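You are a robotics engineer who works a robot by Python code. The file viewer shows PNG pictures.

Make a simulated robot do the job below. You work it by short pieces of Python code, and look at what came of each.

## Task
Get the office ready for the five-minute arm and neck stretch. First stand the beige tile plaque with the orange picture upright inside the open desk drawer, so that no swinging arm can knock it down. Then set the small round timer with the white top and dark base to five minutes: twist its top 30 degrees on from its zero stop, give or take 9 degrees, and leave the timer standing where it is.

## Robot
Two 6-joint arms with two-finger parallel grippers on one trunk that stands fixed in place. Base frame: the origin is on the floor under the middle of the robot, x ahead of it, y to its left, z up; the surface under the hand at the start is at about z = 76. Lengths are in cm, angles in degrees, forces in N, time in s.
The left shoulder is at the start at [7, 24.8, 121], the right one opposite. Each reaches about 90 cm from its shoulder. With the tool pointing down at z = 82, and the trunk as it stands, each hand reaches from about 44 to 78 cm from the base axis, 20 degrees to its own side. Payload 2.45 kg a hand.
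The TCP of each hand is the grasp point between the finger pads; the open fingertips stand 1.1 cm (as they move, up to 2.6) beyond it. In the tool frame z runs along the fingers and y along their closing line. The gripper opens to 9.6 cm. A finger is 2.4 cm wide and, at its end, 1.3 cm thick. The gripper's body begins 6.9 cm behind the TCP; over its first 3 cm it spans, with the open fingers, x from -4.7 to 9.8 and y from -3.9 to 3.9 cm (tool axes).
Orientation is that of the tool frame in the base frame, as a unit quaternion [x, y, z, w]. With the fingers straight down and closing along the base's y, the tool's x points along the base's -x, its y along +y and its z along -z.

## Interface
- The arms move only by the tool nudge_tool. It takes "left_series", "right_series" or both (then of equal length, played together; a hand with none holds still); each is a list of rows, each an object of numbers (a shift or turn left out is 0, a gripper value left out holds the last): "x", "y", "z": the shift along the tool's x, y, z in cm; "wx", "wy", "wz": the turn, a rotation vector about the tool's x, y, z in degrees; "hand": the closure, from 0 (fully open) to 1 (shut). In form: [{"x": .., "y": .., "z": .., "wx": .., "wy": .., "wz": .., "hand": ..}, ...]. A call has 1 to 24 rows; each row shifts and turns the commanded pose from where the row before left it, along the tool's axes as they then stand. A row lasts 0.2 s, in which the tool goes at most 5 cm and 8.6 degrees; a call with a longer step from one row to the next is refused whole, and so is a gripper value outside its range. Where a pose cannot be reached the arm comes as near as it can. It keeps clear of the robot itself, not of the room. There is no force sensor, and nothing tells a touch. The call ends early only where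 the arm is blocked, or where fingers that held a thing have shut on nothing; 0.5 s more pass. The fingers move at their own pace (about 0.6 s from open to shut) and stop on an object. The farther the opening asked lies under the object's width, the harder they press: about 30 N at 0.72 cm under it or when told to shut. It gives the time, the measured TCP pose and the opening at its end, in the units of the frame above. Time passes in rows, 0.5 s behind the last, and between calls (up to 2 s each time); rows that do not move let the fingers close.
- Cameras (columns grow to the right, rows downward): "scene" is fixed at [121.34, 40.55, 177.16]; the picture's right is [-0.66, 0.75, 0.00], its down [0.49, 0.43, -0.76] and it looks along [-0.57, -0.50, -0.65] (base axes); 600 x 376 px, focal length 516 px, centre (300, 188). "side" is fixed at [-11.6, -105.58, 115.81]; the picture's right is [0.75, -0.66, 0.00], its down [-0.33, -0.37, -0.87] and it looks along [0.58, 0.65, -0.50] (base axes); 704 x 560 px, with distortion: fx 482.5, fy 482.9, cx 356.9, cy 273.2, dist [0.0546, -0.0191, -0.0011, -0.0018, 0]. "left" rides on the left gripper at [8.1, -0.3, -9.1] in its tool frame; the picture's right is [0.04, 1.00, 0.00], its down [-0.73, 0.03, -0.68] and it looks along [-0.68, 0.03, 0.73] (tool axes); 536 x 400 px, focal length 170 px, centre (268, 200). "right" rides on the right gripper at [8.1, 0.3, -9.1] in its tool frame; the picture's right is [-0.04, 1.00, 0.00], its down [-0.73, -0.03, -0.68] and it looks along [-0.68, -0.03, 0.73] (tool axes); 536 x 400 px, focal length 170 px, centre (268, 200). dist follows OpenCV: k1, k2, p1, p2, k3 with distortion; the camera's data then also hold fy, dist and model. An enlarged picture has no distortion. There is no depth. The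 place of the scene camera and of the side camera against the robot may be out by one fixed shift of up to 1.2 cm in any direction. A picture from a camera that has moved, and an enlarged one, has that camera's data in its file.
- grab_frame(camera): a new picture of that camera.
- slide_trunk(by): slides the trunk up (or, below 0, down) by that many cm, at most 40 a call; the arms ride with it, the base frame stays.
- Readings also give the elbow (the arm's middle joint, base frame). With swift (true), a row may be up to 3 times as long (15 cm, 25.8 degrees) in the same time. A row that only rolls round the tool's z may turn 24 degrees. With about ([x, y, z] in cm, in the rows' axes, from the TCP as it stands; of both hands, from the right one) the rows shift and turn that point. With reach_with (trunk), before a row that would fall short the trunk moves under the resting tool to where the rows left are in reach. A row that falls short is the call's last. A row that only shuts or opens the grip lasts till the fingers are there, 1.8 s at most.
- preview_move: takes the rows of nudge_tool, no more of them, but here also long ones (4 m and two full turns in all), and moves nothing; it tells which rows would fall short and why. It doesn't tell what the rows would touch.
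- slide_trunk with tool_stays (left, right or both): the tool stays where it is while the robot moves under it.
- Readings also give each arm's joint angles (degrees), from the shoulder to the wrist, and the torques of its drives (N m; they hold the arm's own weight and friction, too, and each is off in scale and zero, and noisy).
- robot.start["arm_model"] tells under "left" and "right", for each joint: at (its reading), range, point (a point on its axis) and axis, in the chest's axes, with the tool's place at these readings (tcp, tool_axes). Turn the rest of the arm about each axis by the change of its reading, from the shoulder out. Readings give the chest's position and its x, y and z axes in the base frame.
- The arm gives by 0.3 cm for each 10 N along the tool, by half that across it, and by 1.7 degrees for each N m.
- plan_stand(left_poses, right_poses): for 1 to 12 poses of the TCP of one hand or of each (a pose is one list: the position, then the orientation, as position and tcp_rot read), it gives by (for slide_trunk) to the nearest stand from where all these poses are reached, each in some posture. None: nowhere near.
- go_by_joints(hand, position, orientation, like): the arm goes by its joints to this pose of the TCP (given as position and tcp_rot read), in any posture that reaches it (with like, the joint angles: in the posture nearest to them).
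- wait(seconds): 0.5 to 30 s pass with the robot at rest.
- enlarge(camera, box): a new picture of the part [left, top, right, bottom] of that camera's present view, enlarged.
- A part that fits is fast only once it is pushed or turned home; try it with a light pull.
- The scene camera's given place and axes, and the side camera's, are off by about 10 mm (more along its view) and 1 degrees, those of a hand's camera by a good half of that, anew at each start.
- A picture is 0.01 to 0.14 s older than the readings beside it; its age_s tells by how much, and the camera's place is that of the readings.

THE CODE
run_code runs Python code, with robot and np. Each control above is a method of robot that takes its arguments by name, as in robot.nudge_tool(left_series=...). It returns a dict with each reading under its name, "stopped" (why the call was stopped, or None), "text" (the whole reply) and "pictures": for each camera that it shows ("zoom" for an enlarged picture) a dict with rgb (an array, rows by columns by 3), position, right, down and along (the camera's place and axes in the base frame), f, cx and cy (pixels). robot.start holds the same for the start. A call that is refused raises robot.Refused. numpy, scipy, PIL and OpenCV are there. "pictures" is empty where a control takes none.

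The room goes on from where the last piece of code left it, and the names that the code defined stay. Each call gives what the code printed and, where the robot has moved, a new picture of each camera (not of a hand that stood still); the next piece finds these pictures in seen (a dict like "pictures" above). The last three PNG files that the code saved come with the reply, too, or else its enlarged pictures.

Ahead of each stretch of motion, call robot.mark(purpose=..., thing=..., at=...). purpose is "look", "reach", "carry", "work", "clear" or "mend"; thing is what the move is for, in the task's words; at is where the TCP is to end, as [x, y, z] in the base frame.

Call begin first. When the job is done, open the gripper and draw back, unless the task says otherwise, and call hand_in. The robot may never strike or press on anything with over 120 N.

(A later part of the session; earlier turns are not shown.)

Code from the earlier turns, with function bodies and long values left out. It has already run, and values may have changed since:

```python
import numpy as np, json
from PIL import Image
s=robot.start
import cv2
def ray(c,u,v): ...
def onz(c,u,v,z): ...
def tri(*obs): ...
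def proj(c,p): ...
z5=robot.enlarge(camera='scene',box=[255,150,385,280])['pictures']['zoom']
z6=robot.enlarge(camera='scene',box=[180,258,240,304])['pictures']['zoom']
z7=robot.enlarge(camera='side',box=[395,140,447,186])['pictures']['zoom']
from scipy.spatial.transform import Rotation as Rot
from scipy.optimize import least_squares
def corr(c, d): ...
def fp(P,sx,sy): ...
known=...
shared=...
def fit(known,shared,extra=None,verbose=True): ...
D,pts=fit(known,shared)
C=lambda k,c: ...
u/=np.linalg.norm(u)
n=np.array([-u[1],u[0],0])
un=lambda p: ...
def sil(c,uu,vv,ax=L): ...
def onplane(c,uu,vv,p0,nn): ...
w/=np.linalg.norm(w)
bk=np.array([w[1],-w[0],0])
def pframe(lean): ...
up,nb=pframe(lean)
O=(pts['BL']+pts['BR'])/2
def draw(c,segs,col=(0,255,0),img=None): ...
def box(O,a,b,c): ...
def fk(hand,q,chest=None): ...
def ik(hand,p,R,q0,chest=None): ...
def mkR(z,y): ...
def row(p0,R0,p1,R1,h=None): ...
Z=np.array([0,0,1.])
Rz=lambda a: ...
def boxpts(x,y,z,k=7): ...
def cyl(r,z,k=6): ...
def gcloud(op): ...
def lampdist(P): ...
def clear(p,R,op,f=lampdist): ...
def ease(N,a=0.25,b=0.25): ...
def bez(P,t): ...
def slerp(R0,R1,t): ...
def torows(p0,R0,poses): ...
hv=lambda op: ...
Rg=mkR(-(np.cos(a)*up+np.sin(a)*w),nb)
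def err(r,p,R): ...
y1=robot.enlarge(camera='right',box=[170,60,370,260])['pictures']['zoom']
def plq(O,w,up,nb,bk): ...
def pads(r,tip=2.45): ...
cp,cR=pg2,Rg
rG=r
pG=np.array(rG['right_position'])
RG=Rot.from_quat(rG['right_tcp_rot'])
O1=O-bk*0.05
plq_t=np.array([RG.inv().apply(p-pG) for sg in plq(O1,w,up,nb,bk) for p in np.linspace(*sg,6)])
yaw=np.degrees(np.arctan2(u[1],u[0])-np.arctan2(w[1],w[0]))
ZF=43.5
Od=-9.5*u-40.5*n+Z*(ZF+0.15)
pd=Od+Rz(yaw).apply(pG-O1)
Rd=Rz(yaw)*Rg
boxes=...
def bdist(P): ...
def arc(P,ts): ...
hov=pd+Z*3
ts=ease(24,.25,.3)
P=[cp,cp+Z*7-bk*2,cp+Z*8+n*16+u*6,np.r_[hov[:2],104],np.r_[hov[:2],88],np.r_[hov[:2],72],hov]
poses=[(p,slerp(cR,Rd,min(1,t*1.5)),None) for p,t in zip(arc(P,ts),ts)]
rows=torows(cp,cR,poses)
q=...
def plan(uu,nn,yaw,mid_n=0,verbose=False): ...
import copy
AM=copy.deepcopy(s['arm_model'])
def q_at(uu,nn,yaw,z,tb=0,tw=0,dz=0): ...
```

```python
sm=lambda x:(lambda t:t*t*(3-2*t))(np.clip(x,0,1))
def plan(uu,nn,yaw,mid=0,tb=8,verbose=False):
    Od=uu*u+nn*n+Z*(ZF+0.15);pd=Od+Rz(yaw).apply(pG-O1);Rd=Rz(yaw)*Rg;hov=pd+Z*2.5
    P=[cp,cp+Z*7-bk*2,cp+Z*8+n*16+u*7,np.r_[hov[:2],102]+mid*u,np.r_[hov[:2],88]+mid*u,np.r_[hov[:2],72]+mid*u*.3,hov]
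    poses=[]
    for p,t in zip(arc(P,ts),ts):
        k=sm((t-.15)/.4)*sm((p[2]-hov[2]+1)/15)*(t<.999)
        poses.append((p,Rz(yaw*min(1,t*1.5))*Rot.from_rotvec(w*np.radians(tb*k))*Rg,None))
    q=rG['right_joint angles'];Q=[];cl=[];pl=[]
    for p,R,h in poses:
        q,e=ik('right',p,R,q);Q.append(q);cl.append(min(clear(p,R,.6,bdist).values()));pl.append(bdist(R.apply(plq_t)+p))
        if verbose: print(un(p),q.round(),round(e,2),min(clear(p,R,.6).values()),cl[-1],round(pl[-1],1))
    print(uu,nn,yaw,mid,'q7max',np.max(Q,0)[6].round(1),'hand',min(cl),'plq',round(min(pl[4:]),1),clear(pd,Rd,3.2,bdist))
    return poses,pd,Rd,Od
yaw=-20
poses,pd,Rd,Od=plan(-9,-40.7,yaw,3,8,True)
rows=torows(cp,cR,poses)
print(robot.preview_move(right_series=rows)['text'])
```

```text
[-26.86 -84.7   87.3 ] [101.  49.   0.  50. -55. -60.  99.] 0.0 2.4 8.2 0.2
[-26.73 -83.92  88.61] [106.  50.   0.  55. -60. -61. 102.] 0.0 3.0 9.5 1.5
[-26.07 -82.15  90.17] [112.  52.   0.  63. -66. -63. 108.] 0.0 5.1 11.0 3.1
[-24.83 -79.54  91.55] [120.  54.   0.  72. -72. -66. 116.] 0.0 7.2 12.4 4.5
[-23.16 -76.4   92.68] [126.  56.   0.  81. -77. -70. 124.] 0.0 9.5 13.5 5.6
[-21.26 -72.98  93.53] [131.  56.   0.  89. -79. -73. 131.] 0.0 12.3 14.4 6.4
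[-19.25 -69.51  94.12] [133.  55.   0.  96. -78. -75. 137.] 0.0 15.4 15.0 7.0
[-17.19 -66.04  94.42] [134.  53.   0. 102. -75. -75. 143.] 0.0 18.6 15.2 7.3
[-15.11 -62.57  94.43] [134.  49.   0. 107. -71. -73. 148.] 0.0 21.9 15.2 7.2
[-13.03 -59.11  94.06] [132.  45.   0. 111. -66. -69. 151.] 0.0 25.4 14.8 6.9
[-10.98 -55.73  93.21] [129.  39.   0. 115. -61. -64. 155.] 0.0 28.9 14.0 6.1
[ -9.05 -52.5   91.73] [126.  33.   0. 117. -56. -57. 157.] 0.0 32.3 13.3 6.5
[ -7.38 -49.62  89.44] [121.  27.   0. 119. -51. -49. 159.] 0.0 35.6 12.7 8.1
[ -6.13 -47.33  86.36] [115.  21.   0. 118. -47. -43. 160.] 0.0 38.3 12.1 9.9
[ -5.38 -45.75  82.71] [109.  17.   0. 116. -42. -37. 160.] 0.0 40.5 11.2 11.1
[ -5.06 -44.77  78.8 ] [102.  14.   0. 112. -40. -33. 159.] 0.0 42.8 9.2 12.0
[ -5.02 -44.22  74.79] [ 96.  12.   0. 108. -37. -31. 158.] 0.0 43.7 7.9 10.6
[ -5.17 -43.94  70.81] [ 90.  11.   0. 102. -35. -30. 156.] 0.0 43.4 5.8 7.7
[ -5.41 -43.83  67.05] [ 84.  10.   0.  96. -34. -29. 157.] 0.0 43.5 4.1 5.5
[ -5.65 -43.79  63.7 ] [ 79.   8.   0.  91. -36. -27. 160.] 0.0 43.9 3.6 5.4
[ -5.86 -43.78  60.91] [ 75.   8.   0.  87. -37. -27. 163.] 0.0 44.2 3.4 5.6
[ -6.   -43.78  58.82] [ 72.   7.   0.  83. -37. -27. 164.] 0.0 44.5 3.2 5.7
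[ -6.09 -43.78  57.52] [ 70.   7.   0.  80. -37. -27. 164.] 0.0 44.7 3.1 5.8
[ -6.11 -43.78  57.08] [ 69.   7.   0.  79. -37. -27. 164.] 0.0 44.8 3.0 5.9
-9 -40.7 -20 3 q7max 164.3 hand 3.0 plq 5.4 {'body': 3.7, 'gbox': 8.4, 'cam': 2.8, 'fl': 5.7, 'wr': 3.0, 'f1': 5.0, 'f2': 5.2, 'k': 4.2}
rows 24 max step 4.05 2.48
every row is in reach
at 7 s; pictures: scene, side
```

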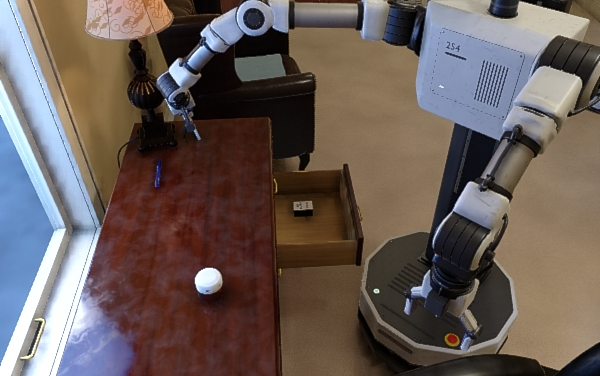

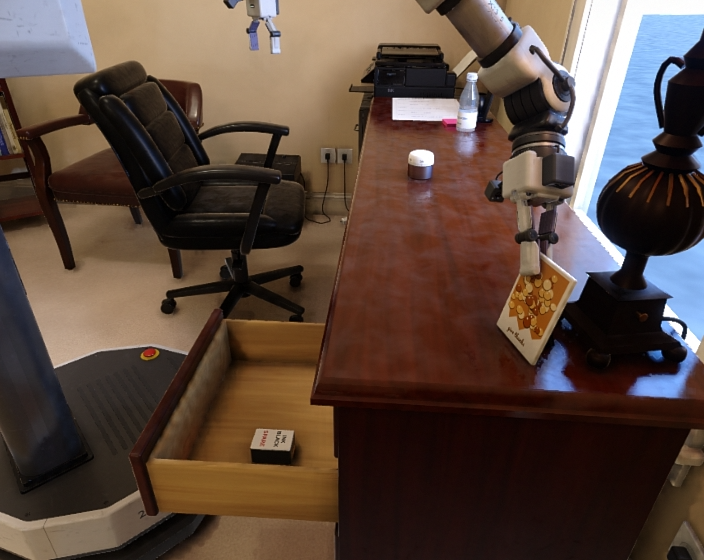

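```python
robot.mark(purpose='carry',thing='beige tile plaque',at=[float(v) for v in pd])
r=robot.nudge_tool(right_series=rows);print(r['text'])
cp,cR=poses[-1][:2];err(r,cp,cR);rH=r
h1=robot.enlarge(camera='right',box=[150,0,390,260])['pictures']['zoom']
h2=robot.enlarge(camera='side',box=[180,250,380,480])['pictures']['zoom']
h3=robot.enlarge(camera='scene',box=[245,140,385,280])['pictures']['zoom']
```

```text
time_s: 12.5
left_position: [68.08, 24.8, 101.48]
left_tcp_rot: [-0.001, 1.0, 0.0, -0.001]
left_width: 9.6
left_joint angles: [122.0, 0.0, 0.0, 68.1, 0.0, -53.7, 0.0]
left_joint torques: [26.58, -1.27, -1.74, -5.95, 0.36, -0.22, 0.01]
left_elbow: [40.37, 24.6, 138.35]
right_position: [26.8, -35.31, 57.23]
right_tcp_rot: [0.869, 0.379, -0.317, 0.006]
right_width: 0.58
right_joint angles: [69.5, 6.7, 0.0, 81.0, -38.7, -26.1, 166.3]
right_joint torques: [17.31, 1.95, -0.36, 2.06, 0.03, -0.96, -0.14]
right_elbow: [40.82, -28.91, 104.95]
right joints allow a turn about the tool's z of: [0.0, -330.0]
trunk travel left (down, up): [-69.5, 14.5]
chest position: [0.52, 0.01, 120.96]
chest axes: [[1.0, 0.0, -0.0044], [0.0, 1.0, 0.0003], [0.0044, -0.0003, 1.0]]
err [ 0.05 -0.12  0.15] [-0.09 -0.31  0.  ]
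at 13 s; pictures: scene, right, side, 040_zoom.png, 041_zoom.png, 042_zoom.png
```

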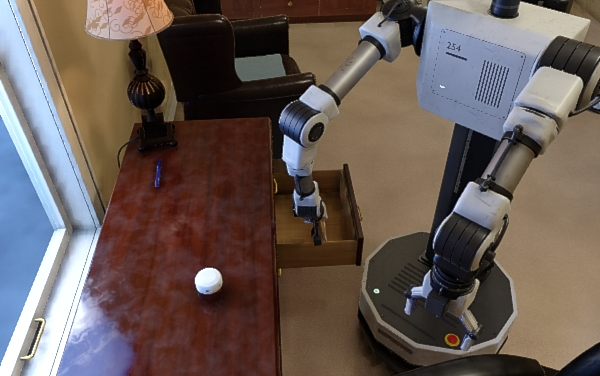

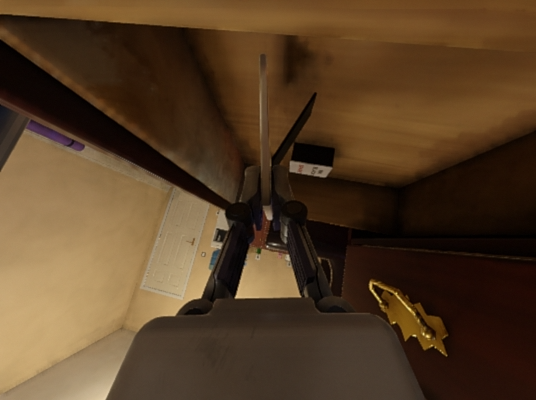

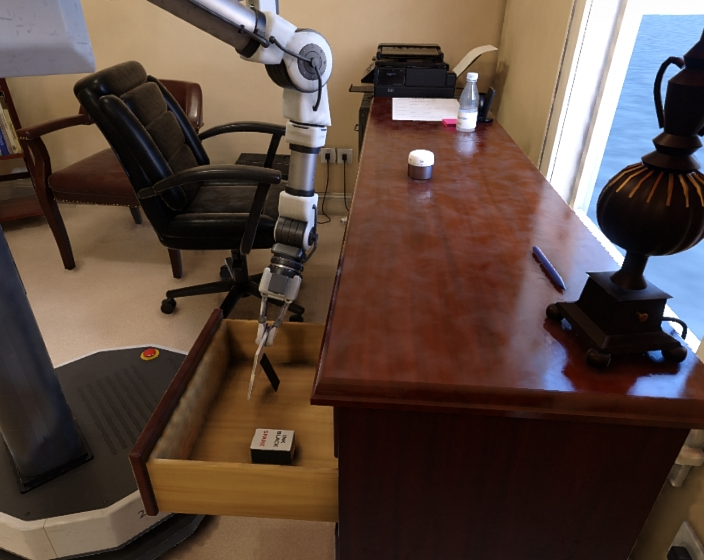

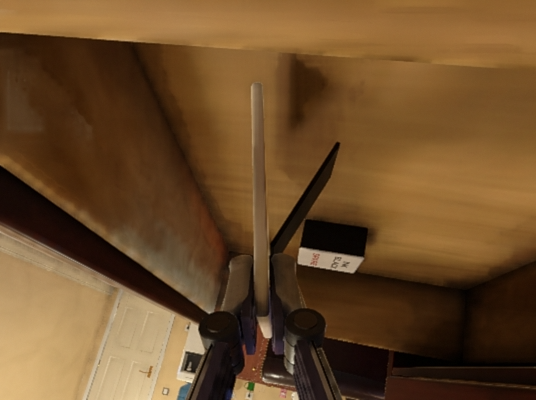

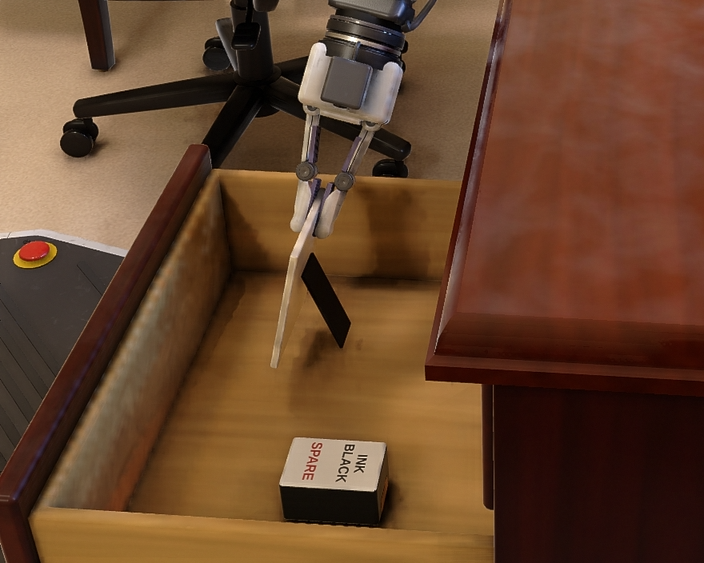

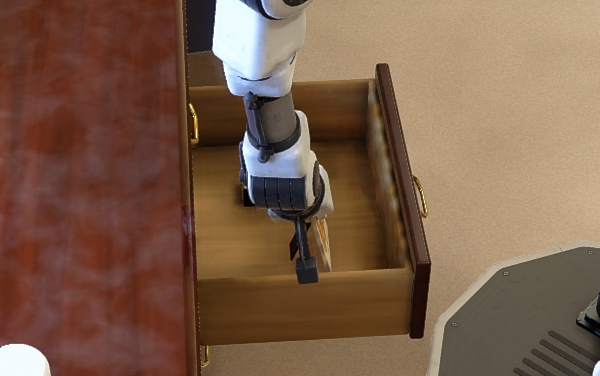

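```python
h4=robot.enlarge(camera='right',box=[275,130,350,186])['pictures']['zoom']
h5=robot.enlarge(camera='side',box=[215,330,315,410])['pictures']['zoom']
def gam(c,g=0.5): return (255*(c['rgb']/255.)**g).astype(np.uint8)
Image.fromarray(gam(h4)).save('a.png');Image.fromarray(gam(h5,.7)).save('b.png')
cc=C('right',h4)
for k in('b1','b2','b3','b4'): print(k,proj(cc,pts[k]),proj(cc,np.r_[pts[k][:2],43.5]))
pH=np.array(rH['right_position']);RH=Rot.from_quat(rH['right_tcp_rot'])
mv=lambda p:RH.apply(RG.inv().apply(p-pG))+pH
im=draw(C('side',h5),[(mv(a),mv(b)) for a,b in plq(O1,w,up,nb,bk)]);Image.fromarray(im).save('c.png')
```

```text
b1 [ 97.41 236.7 ] [124.74  94.51]
b2 [397.8  282.27] [417.64 135.73]
b3 [351.16 345.85] [369.36 217.92]
b4 [ 89.72 300.55] [112.98 179.02]
at 13 s; pictures: a.png, b.png, c.png
```

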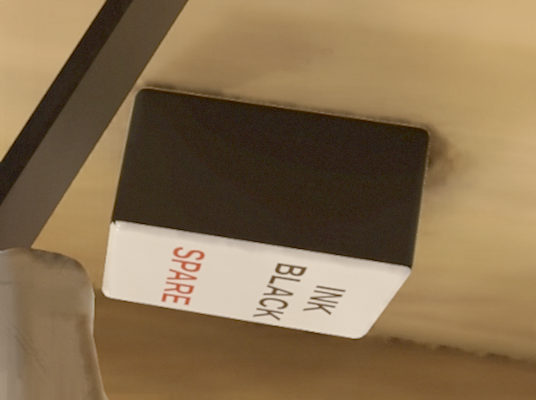

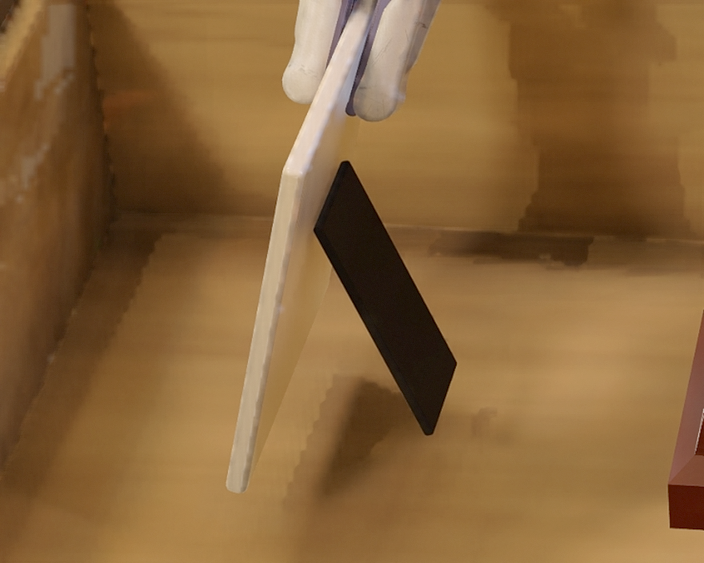

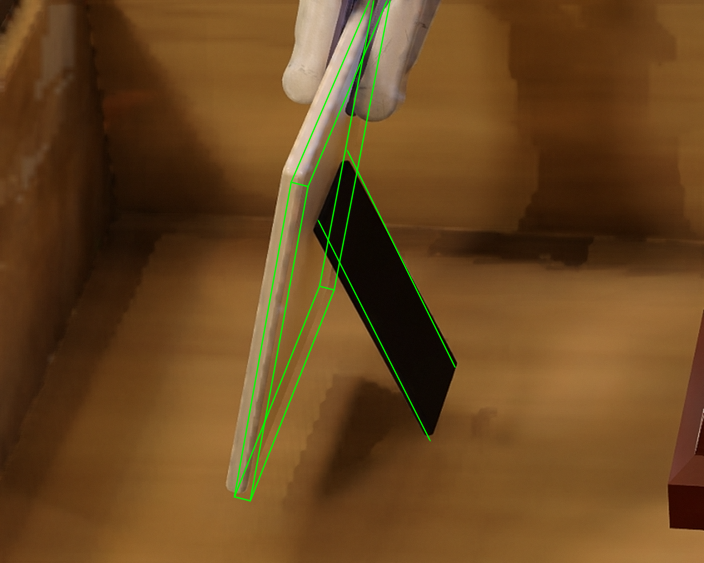

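```python
sh=dict(shared)
for k,p in (('b1',(113,221)),('b2',(412,268)),('b3',(363,339)),('b4',(101,296))): sh[k]=shared[k]+[('right',h4,p)]
sh['f1']=[('right',h4,(137,87)),('scene',z5,(278,191))]
sh['f2']=[('right',h4,(430,129)),('scene',z5,(225,193))]
sh['l1']=shared['l1']+[('right',y1,(0,0))][:0]
sh['TL']=shared['TL']
def ex(D,P):
    return [*((P['f1']-P['b1'])[:2]/.1),*((P['f2']-P['b2'])[:2]/.1)]
D2,pts2=fit(known,sh,ex)
print('floor corners',onz(corr(h1,D2['right']),226,252,43.4)@u,onz(corr(z5,D2['scene']),357,122,43.4)@u, tri((corr(h1,D2['right']),226,252),(corr(z5,D2['scene']),357,122)))
```

```text
scene [ 0.05 -0.   -0.69 -0.82 -0.43  0.26]
side [-0.81  0.2   1.78 -0.04  0.16 -0.78]
right [ 0.23 -0.36  0.45 -0.05 -0.39  0.49]
left [ 0.  0. -0.  0. -0. -0.]
TL [ 41.71 -77.74  87.65]
TR [ 37.76 -85.39  87.54]
BL [ 39.22 -76.59  76.11]
BR [ 35.33 -84.24  76.24]
d1 [ 24.23 -19.8   55.96]
d2 [ -2.37 -46.56  55.85]
b1 [ 16.94 -46.18  46.94]
b2 [ 21.76 -50.98  46.96]
b3 [ 18.72 -54.05  47.02]
b4 [ 13.84 -49.22  46.99]
btn [17.46 15.32 26.39]
l1 [ 47.37 -82.7   84.04]
l2 [ 43.59 -88.49  84.07]
l3 [ 53.04 -87.02  83.73]
pen [ 54.33 -78.35  76.31]
pen2 [ 63.49 -67.71  76.  ]
f1 [ 16.94 -46.17  43.44]
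f2 [ 21.74 -50.98  43.46]
[ 0.6  0.4 -0.4  0.3 -0.3 -0.1  0.2 -0.4  0.1  0.1  0.3 -0.6  0.5 -0.1
 -0.7 -0.1  0.1  0.   0.   0.1 -0.6  0.6  0.2 -0.4  0.1  0.3  0.1 -0.4
 -0.   0.2  0.2 -0.3  0.4 -0.3  0.2 -0.5  0.1 -0.1  0.  -0.1  0.2 -0.2
 -0.1 -0.1  0.1  0.3 -0.3  0.2 -0.2  0.3 -0.2 -0.1 -0.3  0.1 -0.4 -0.1
 -0.9  0.4  0.5  0.2  0.2  0.5 -0.3  0.2  0.3  0.2  0.9  0.4 -0.   0.2
 -0.3 -0.1 -0.4 -0.1  0.  -0.1 -0.  -0.1 -0.2 -0.5 -0.  -0.2  0.1  0.1
  0.2 -0.1 -0.4  0.3 -0.2 -0.2 -0.1  0.5  0.  -0.1 -0.3 -0.2  0.2 -0.4
  0.1  0.2 -0.1  0.1 -0.2 -0.2  0.1 -0.1  0.4  0.4 -0.3  0.3  0.1 -0.1
  0.1 -0.2  0.1  0.1  0.   0.2 -0.   0.1 -0.1  0. ]
floor corners -33.849720190757424 -33.07279370071096 (array([  0.56, -46.17,  44.03]), [0.03, 0.03])
at 13 s; pictures: none, as the robot has not moved
```

```python
D=D2
tgt=cp-Z*2.85
poses=[(cp+(tgt-cp)*t,cR,None) for t in ease(5,.2,.7)]
r=robot.nudge_tool(right_series=torows(cp,cR,poses));print(r['text'])
cp=tgt;err(r,cp,cR);rS=r
h6=robot.enlarge(camera='right',box=[150,0,390,260])['pictures']['zoom']
h7=robot.enlarge(camera='side',box=[215,340,315,420])['pictures']['zoom']
```

```text
rows 5 max step 0.84 0.0
time_s: 13.8
left_position: [67.92, 24.77, 101.36]
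left_tcp_rot: [-0.001, 1.0, 0.0, -0.001]
left_width: 9.6
left_joint angles: [122.0, 0.0, 0.0, 68.1, 0.0, -53.7, 0.0]
left_joint torques: [25.31, -1.48, -1.74, -6.14, 0.31, -0.17, 0.09]
left_elbow: [40.37, 24.6, 138.35]
right_position: [26.63, -35.25, 54.45]
right_tcp_rot: [0.868, 0.38, -0.319, 0.007]
right_width: 0.58
right_joint angles: [64.7, 6.0, 0.0, 73.6, -34.5, -28.1, 162.4]
right_joint torques: [15.6, 2.09, -0.63, 1.38, -0.04, -0.78, -0.15]
right_elbow: [39.46, -28.7, 101.99]
right joints allow a turn about the tool's z of: [10.0, -330.0]
trunk travel left (down, up): [-69.5, 14.5]
chest position: [0.51, 0.04, 120.96]
chest axes: [[1.0, 0.0, -0.0043], [0.0, 1.0, 0.0001], [0.0043, -0.0001, 1.0]]
err [-0.12 -0.06  0.22] [-0.24 -0.11  0.18]
at 14 s; pictures: scene, right, side, 047_zoom.png, 048_zoom.png
```

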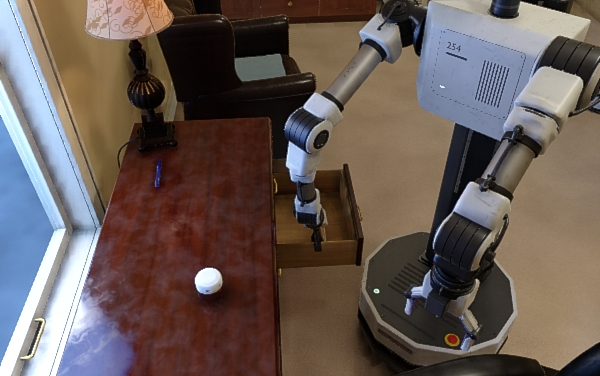

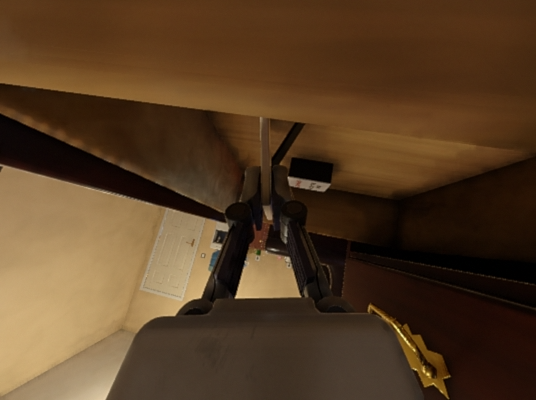

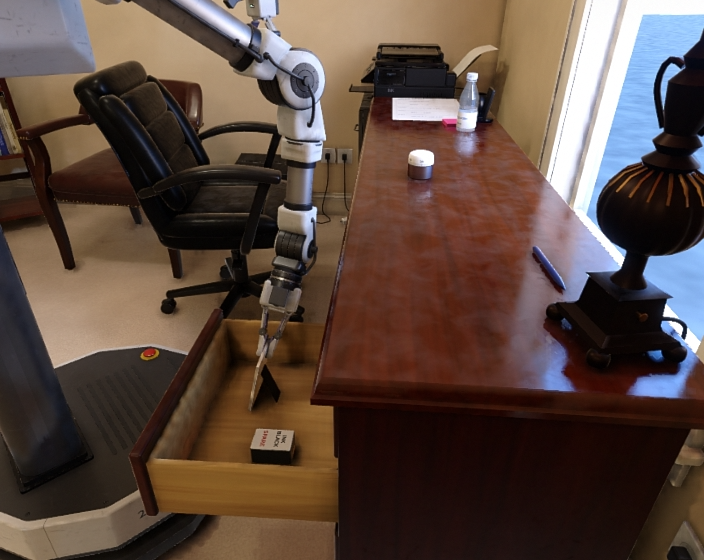

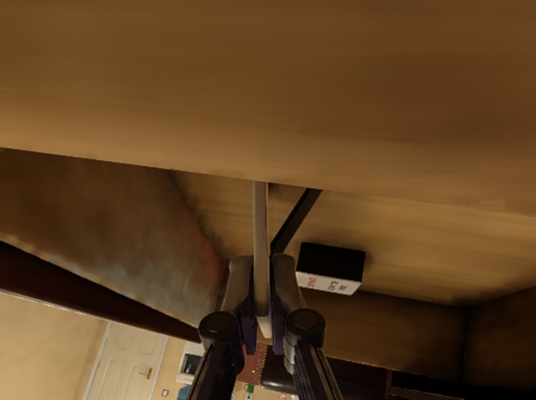

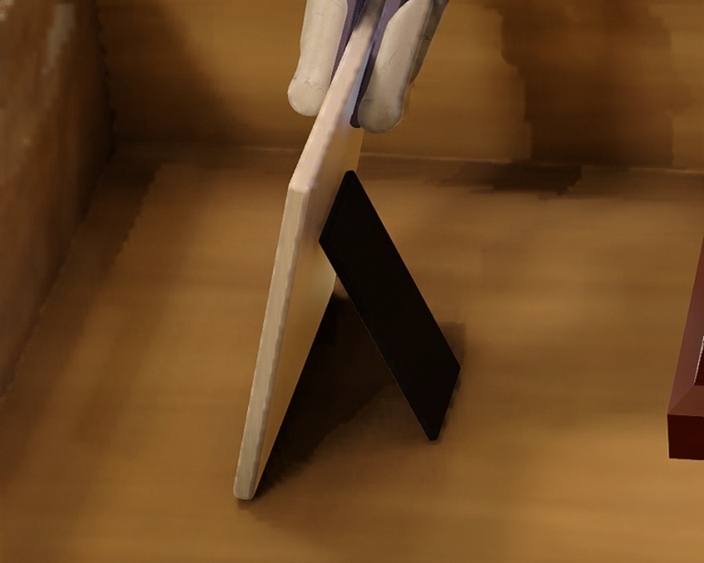

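```python
cs=C('side',z7);cc=C('scene',z6)
T0=tri((cs,360,160),(cc,285,160))[0];print(T0)
def ring(c,r,z,N=360):
    a=np.linspace(0,2*np.pi,N);return np.stack([c[0]+r*np.cos(a),c[1]+r*np.sin(a),np.full(N,z)],1)
def pm(c,P):
    q=P-c['position'];z=q@c['along'];return np.stack([c['cx']+c['f']*(q@c['right'])/z,c['cy']+c['f']*(q@c['down'])/z],1)
def sd(c,P,pt):
    h=cv2.convexHull(pm(c,P).astype(np.float32));return cv2.pointPolygonTest(h,(float(pt[0]),float(pt[1])),True)
def rs(x):
    c=x[:2];r,zs,zsh,rt,zt,zb=x[2:]
    allp=np.concatenate([ring(c,r,zb),ring(c,r,zsh),ring(c,rt,zt)])
    o=[sd(cs,ring(c,r,zs),p) for p in[(200,286),(240,306),(300,318),(360,322),(430,318),(480,306),(502,294)]]
    o+=[sd(cc,ring(c,r,zs),p) for p in[(200,262),(235,287),(285,294),(340,281),(380,254),(398,224)]]
    o+=[sd(cs,allp,p) for p in[(186,420),(194,290),(199,205),(494,430),(505,295),(513,205),(350,117),(290,122),(420,125)]]
    o+=[sd(cc,allp,p) for p in[(180,200),(192,250),(203,298),(398,170),(404,210),(412,260),(295,82),(250,90),(340,88)]]
    o+=[sd(cs,allp,p) for p in[(250,471),(340,480),(440,472)]]
    o+=[(zsh-81.2)*10,(rt-2.3)*10]
    return o
o=least_squares(rs,[*T0[:2],3.05,79.3,81.2,2.3,82,76.3],diff_step=1e-3);print(o.x,np.round(o.fun,1))
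TM=o.x
for i,c in enumerate((cs,cc)):
    im=c['rgb'].copy()
    for r_,z_ in((TM[2],76),(TM[2],TM[3]),(TM[2],TM[4]),(TM[5],TM[6])):
        R_=ring(TM[:2],r_,z_,60);im=draw(c,list(zip(R_[:-1],R_[1:])),img=im)
    Image.fromarray(im).save(f'ov{i}.png')
def oncyl(c,uu,vv,ctr=None,r=None):
    ctr=TM[:2] if ctr is None else ctr;r=r or TM[2]
    o,d=ray(c,uu,vv);f=o[:2]-ctr;A=d[:2]@d[:2];B=f@d[:2];Cc=f@f-r*r;t=(-B-np.sqrt(B*B-A*Cc))/A;p=o+t*d
    return round(float(np.degrees(np.arctan2(p[1]-ctr[1],p[0]-ctr[0]))),1),round(float(p[2]),2)
print('red',oncyl(cc,387,260),'0',oncyl(cc,382,238),'55',oncyl(cc,339,270),'50',oncyl(cc,284,285),'10',oncyl(cs,219,272),'15',oncyl(cs,277,291),'20',oncyl(cs,358,300),'25',oncyl(cs,436,297))
```

```text
[ 78.55 -26.62  81.69]
[ 78.49 -26.68   3.1   79.38  81.35   2.28  81.94  76.16] [-2.7 -1.8 -0.2  0.9  1.8  2.  -0.  -0.7 -0.   1.2  0.4 -1.7 -1.3  1.8
  1.1  0.4 -1.8 -0.2  0.2 -0.6  0.8 -0.2 -0.2  0.4  0.6 -0.3  0.5  0.9
  0.2 -1.   0.1 -2.7  1.1  1.6  1.5 -0.2]
red (104.8, 78.71) 0 (104.0, 79.79) 55 (73.9, 79.87) 50 (44.2, 79.83) 10 (165.1, 79.84) 15 (-165.7, 79.83) 20 (-135.4, 79.83) 25 (-105.7, 79.82)
at 14 s; pictures: ov0.png, ov1.png
```

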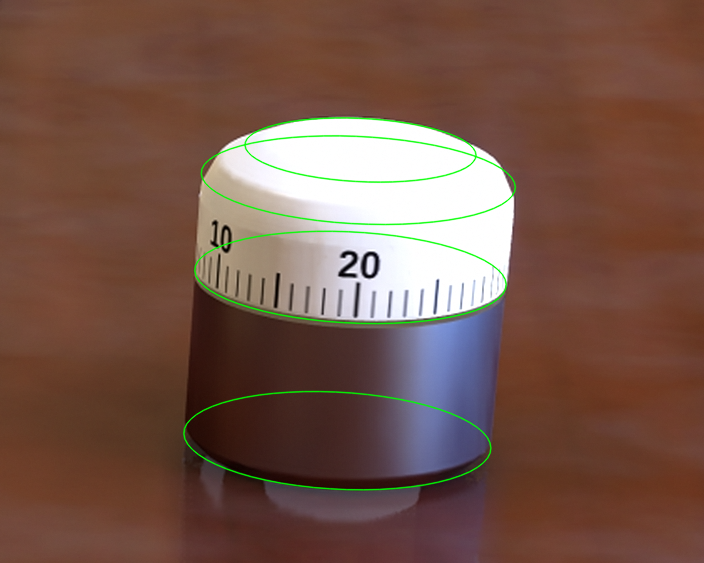

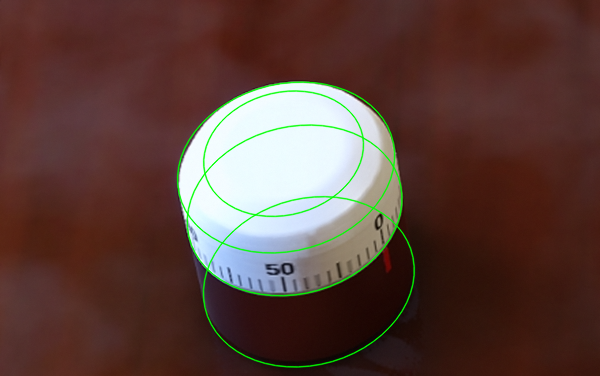

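```python
AM=s['arm_model']
zd=cR.apply([0,0,1]);upd=Rz(yaw).apply(up)
out=cp-zd*4+upd*3
posesA=[(cp,cR,hv(3.4))]+[(cp+(out-cp)*t,cR*Rot.from_euler('z',-6*sm((t-.5)/.5),degrees=True),None) for t in ease(5,.4,.3)]
rowsA=torows(cp,cR,posesA)
PH=24;A0=8
def tpose(ctr,az,zc=80.65):
    a=np.radians(PH);R=Rz(az)*mkR([np.sin(a),0,-np.cos(a)],[0,1,0])
    return np.r_[ctr,zc]-R.apply([0,0,1.45]),R
pt,Rt=tpose(TM[:2],A0);zt=Rt.apply([0,0,1]);print(pt,'tip corners',[pt+Rt.apply([x,0,2.15]) for x in(-1.2,0,1.2)])
pre=pt-zt*3+Z*2.5
p1,R1=posesA[-1][:2]
def pathB(p1,R1):
    ts=ease(24,.2,.25)
    P=[p1,p1+Z*18+u*5+n*1,np.r_[(p1+u*12)[:2],98],pre-zt*8+Z*4-np.array([10,0,0]),pre]
    z1_=R1.apply([0,0,1]);ax=np.cross(z1_,zt);sw=ax/np.linalg.norm(ax)*np.arccos(z1_@zt)
    roll=((Rot.from_rotvec(sw)*R1).inv()*Rt).as_rotvec()
    return [(p,Rot.from_rotvec(sw*sm((t-.1)/.9))*R1*Rot.from_rotvec(roll*t),hv(3.4+(9.0-3.4)*sm((t-.3)/.5))) for p,t in zip(arc(P,ts),ts)]
posesB=pathB(p1,R1)
rowsB=torows(p1,R1,posesB)
q=rS['right_joint angles']
for p,R,h in posesA+posesB+[(*tpose(TM[:2],az),None) for az in (8,-8,-23,-30)]:
    q,e=ik('right',p,R,q);print(un(p),q.round(),round(e,2),min(clear(p,R,9.6*(1-h) if h else 3.4,bdist).values()))
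print(robot.preview_move(right_series=rowsA)['text'])
print(robot.plan_stand(right_poses=[[*map(float,p),*map(float,R.as_quat())] for p,R in [(pre,Rt)]+[tpose(TM[:2],az) for az in (8,-8,-23,-30)]])['text'])
```

```text
rows 6 max step 1.79 4.28
[ 77.9  -26.76  81.97] tip corners [array([ 79.85, -26.48,  80.5 ]), array([ 78.77, -26.64,  80.01]), array([ 77.68, -26.79,  79.52])]
rows 24 max step 3.46 8.28
[ -6.11 -43.78  54.23] [ 64.   6.   0.  72. -33. -29. 160.] 0.0 2.5
[ -5.89 -43.93  54.84] [ 65.   6.   0.  73. -33. -29. 161.] 0.0 2.8
[ -5.35 -44.31  56.31] [ 68.   6.   0.  76. -34. -29. 161.] 0.0 2.5
[ -4.75 -44.73  57.95] [ 71.   6.   0.  79. -34. -29. 161.] 0.0 2.4
[ -4.17 -45.14  59.55] [ 73.   6.   0.  81. -35. -29. 157.] 0.0 2.4
[ -3.88 -45.34  60.33] [ 75.   6.   0.  83. -35. -30. 156.] 0.0 2.4
[ -3.73 -45.31  60.87] [ 75.   6.   0.  84. -35. -29. 156.] 0.0 2.5
[ -3.29 -45.24  62.43] [ 78.   6.   0.  87. -36. -29. 154.] 0.0 3.1
[ -2.58 -45.15  64.85] [ 82.   5.   0.  91. -37. -29. 150.] 0.0 3.8
[ -1.64 -45.12  67.84] [ 86.   5.   0.  96. -36. -29. 145.] 0.0 4.9
[ -0.52 -45.21  71.08] [ 92.   4.   0. 100. -36. -29. 139.] 0.0 6.2
[  0.73 -45.44  74.3 ] [ 97.   3.   0. 105. -36. -28. 132.] 0.0 7.0
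[  2.12 -45.86  77.44] [103.   3.   0. 109. -35. -27. 125.] 0.0 7.9
[  3.68 -46.5   80.47] [108.   2.   0. 112. -34. -26. 118.] 0.0 8.8
[  5.41 -47.39  83.33] [114.   2.   0. 115. -32. -24. 109.] 0.0 8.8
[  7.34 -48.54  85.96] [119.   1.   0. 116. -30. -23. 100.] 0.0 9.4
[  9.44 -49.98  88.3 ] [123.   1.   0. 116. -27. -22.  91.] 0.0 10.4
[ 11.71 -51.69  90.28] [126.   1.   0. 115. -25. -21.  81.] 0.0 11.6
[ 14.11 -53.63  91.84] [128.   2.   0. 113. -22. -20.  71.] 0.0 13.0
[ 16.59 -55.77  92.96] [129.   2.   0. 110. -19. -18.  61.] 0.0 14.2
[ 19.11 -58.05  93.63] [129.   3.   0. 107. -16. -17.  51.] 0.0 14.8
[ 21.63 -60.4   93.85] [127.   3.   0. 102. -12. -15.  39.] 0.0 14.7
[ 24.12 -62.8   93.65] [125.   4.   0.  97.  -6. -14.  27.] 0.0 14.3
[ 26.55 -65.18  93.04] [122.   4.   0.  92.  -0. -13.  14.] 0.0 13.6
[ 28.89 -67.48  92.06] [118.   4.   0.  85.   6. -13.   1.] 0.0 12.6
[ 30.97 -69.55  90.82] [114.   4.   0.  77.  10. -15.  -8.] 0.0 11.5
[ 32.68 -71.22  89.49] [110.   4.   0.  70.  11. -17. -15.] 0.0 10.3
[ 33.93 -72.43  88.32] [106.   4.   0.  64.  11. -19. -18.] 0.0 9.3
[ 34.69 -73.15  87.5 ] [103.   3.   0.  59.  11. -21. -20.] 0.0 8.6
[ 34.94 -73.39  87.22] [102.   3.   0.  58.  11. -22. -21.] 0.0 8.4
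[ 35.91 -74.13  81.97] [ 93.   3.   0.  45.  11. -24. -20.] 0.0 3.1
[ 36.03 -74.01  81.97] [ 93.   1.   0.  46.  -8. -23.  14.] 0.0 3.1
[ 36.16 -73.94  81.97] [ 92.  -1.   0.  42. -20. -29.  41.] 0.0 3.1
[ 36.23 -73.91  81.97] [ 90.  -2.   0.  39. -24. -33.  50.] 0.0 3.1
every row is in reach
by: -20.0
at 14 s; pictures: scene, side
```

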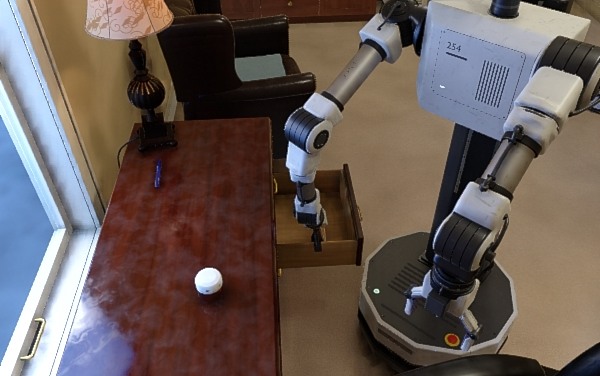

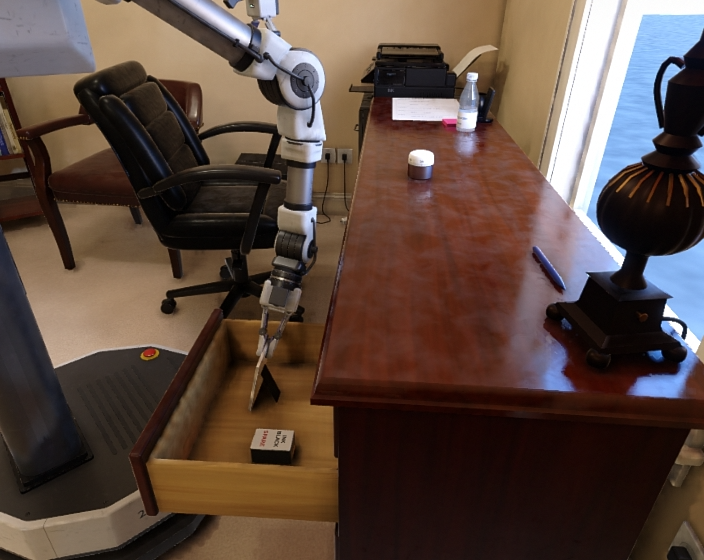

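```python
robot.mark(purpose='clear',thing='beige tile plaque',at=[float(v) for v in out])
r=robot.nudge_tool(right_series=rowsA);print(r['text'])
cp,cR=posesA[-1][:2];err(r,cp,cR);rC=r
chk=[posesB[i] for i in (3,6,9,12,15,18,21,23)]+[(*tpose(TM[:2],az),None) for az in (8,0,-8,-16,-23,-30)]
print(robot.preview_move(right_series=torows(cp,cR,chk))['text'])
print(robot.preview_move(right_series=rowsB)['text'])
h7=robot.enlarge(camera='side',box=[215,340,315,420])['pictures']['zoom']
```

```text
time_s: 15.8
left_position: [67.93, 24.76, 101.35]
left_tcp_rot: [-0.001, 1.0, 0.0, -0.001]
left_width: 9.6
left_joint angles: [122.0, 0.0, 0.0, 68.1, 0.0, -53.7, 0.0]
left_joint torques: [26.97, -1.07, -1.82, -5.2, 0.21, -0.17, 0.05]
left_elbow: [40.37, 24.6, 138.35]
right_position: [29.35, -34.88, 60.53]
right_tcp_rot: [0.847, 0.426, -0.317, -0.011]
right_width: 3.38
right_joint angles: [75.2, 6.3, 0.0, 84.6, -37.0, -28.2, 158.6]
right_joint torques: [17.99, 0.16, -0.57, 1.3, 0.05, -0.8, -0.16]
right_elbow: [42.25, -28.76, 108.34]
right joints allow a turn about the tool's z of: [10.0, -330.0]
trunk travel left (down, up): [-69.5, 14.5]
chest position: [0.53, 0.02, 120.96]
chest axes: [[1.0, 0.0, -0.0045], [0.0, 1.0, 0.0002], [0.0045, -0.0002, 1.0]]
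err [-0.09 -0.17  0.2 ] [ 0.02 -0.24  0.23]
rows 14 max step 10.34 24.56
every row is in reach
every row is in reach
at 16 s; pictures: scene, right, side, 056_zoom.png
```

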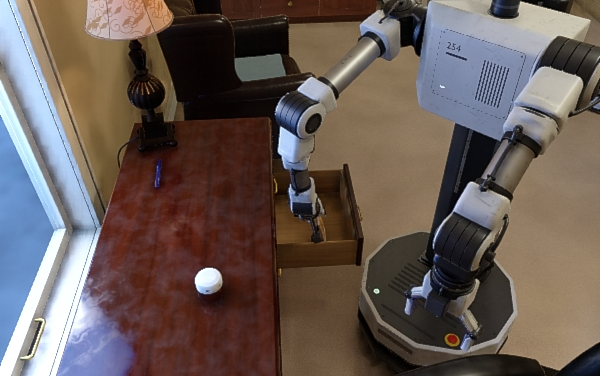

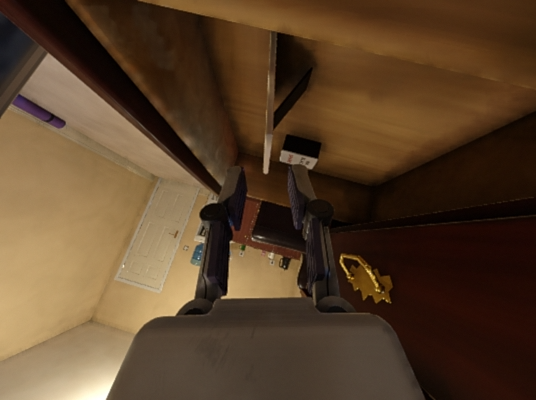

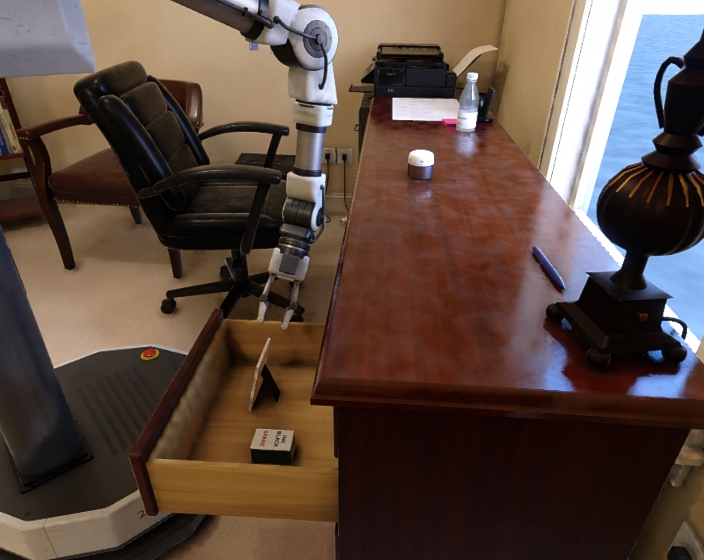

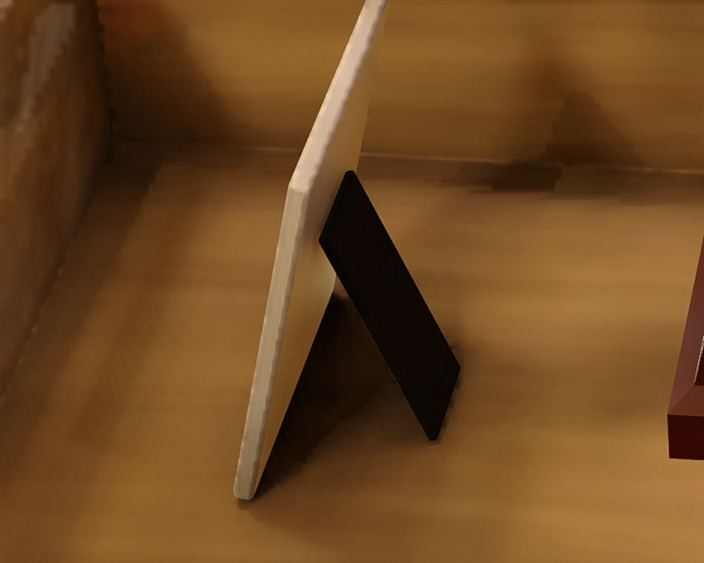

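```python
robot.mark(purpose='reach',thing='small round timer',at=[float(v) for v in pt])
r=robot.nudge_tool(right_series=rowsB);print(r['text'])
cp,cR=posesB[-1][:2];err(r,cp,cR);rT=r
t1=robot.enlarge(camera='right',box=[160,90,380,255])['pictures']['zoom']
t2=robot.enlarge(camera='side',box=[375,105,470,186])['pictures']['zoom']
t3=robot.enlarge(camera='scene',box=[165,230,265,305])['pictures']['zoom']
```

```text
time_s: 21.0
left_position: [67.93, 24.77, 101.37]
left_tcp_rot: [-0.001, 1.0, 0.0, -0.001]
left_width: 9.6
left_joint angles: [122.2, 0.0, 0.0, 68.5, 0.0, -53.5, 0.0]
left_joint torques: [25.7, -1.04, -1.67, -5.82, 0.35, -0.21, 0.06]
left_elbow: [40.62, 24.66, 138.56]
right_position: [76.65, -26.82, 87.49]
right_tcp_rot: [-0.069, 0.975, 0.016, 0.208]
right_width: 8.91
right_joint angles: [104.2, 3.4, 0.0, 60.8, 11.6, -19.8, -21.7]
right_joint torques: [26.67, -0.52, -0.73, -5.3, -0.1, 0.56, -0.06]
right_elbow: [43.89, -27.17, 127.28]
right joints allow a turn about the tool's z of: [190.0, -150.0]
trunk travel left (down, up): [-69.5, 14.5]
chest position: [0.65, -0.07, 121.02]
chest axes: [[1.0, 0.0, -0.0052], [0.0, 1.0, 0.0002], [0.0052, -0.0002, 1.0]]
err [-0.04  0.11  0.27] [ 0.16 -0.07  0.13]
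at 21 s; pictures: scene, right, side, 059_zoom.png, 060_zoom.png, 061_zoom.png
```

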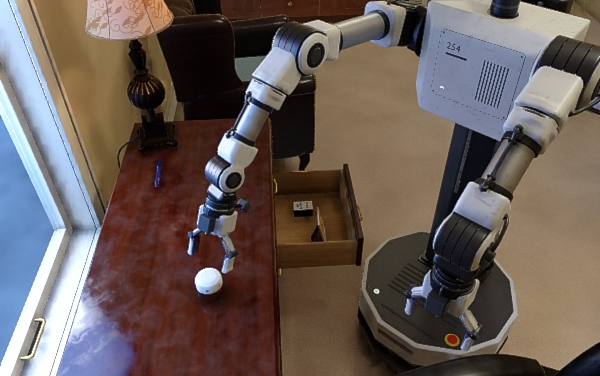

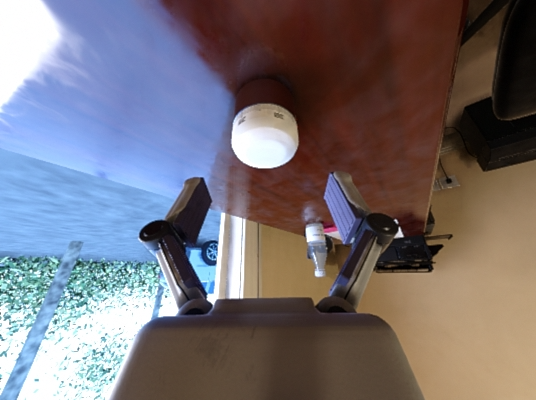

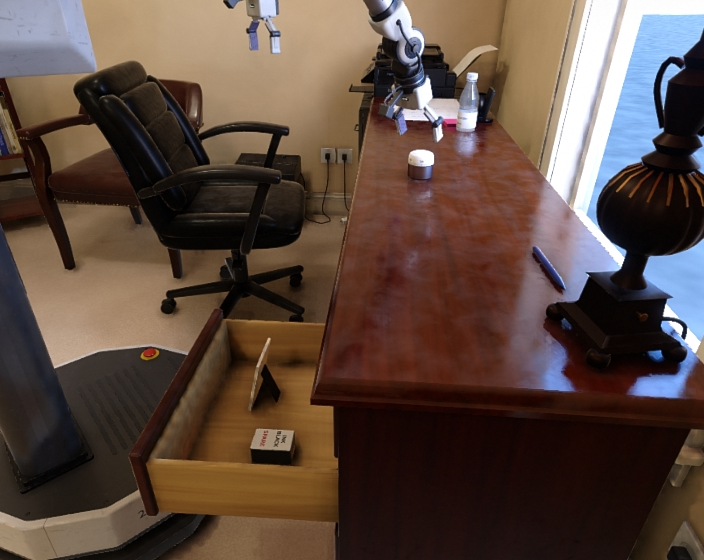

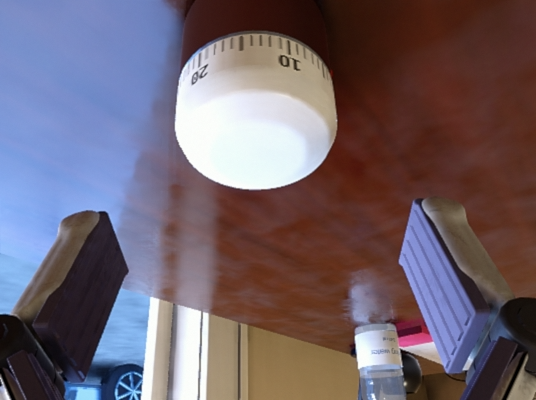

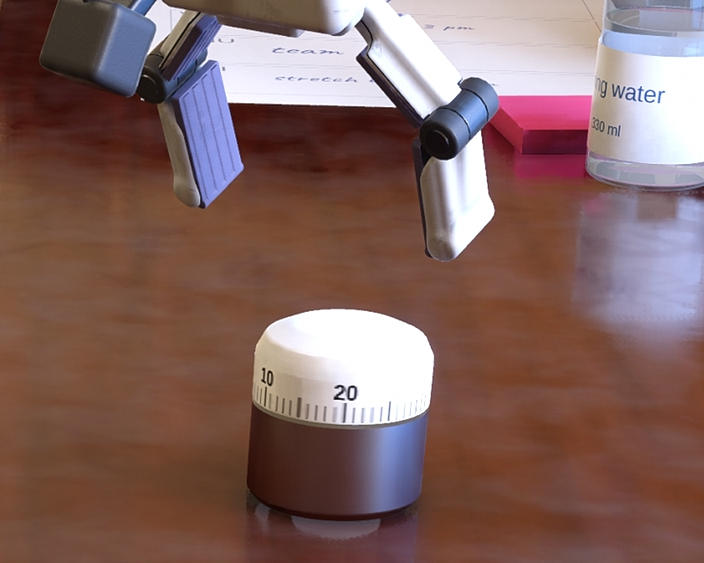

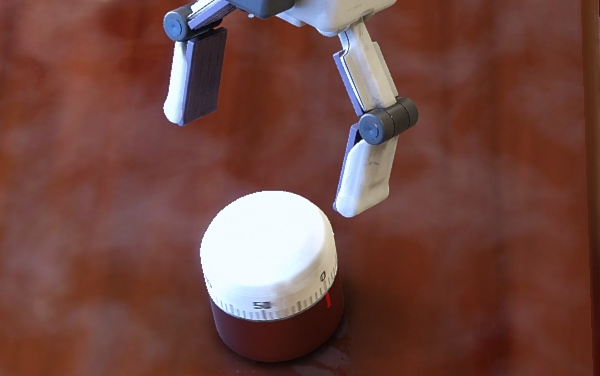

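```python
def ovt(k,c,r,tip,name,TM=TM):
    c=C(k,c);im=c['rgb'].copy()
    c2=dict(c);c2['f']=c['f']*2;c2['cx']=c['cx']*2;c2['cy']=c['cy']*2
    im=np.array(Image.fromarray(im).resize((im.shape[1]*2,im.shape[0]*2),Image.LANCZOS))
    for r_,z_ in((TM[2],76),(TM[2],TM[3]),(TM[2]-.1,TM[4]),(TM[5],TM[6])):
        R_=ring(TM[:2],r_,z_,60);im=draw(c2,list(zip(R_[:-1],R_[1:])),img=im)
    im=draw(c2,pads(r,tip),(255,0,0),im)
    Image.fromarray(im).save(name)
ovt('right',t1,rT,1.4,'ov0.png');ovt('side',t2,rT,1.4,'ov1.png');ovt('scene',t3,rT,1.4,'ov2.png')
```

```text
at 21 s; pictures: ov0.png, ov1.png, ov2.png
```

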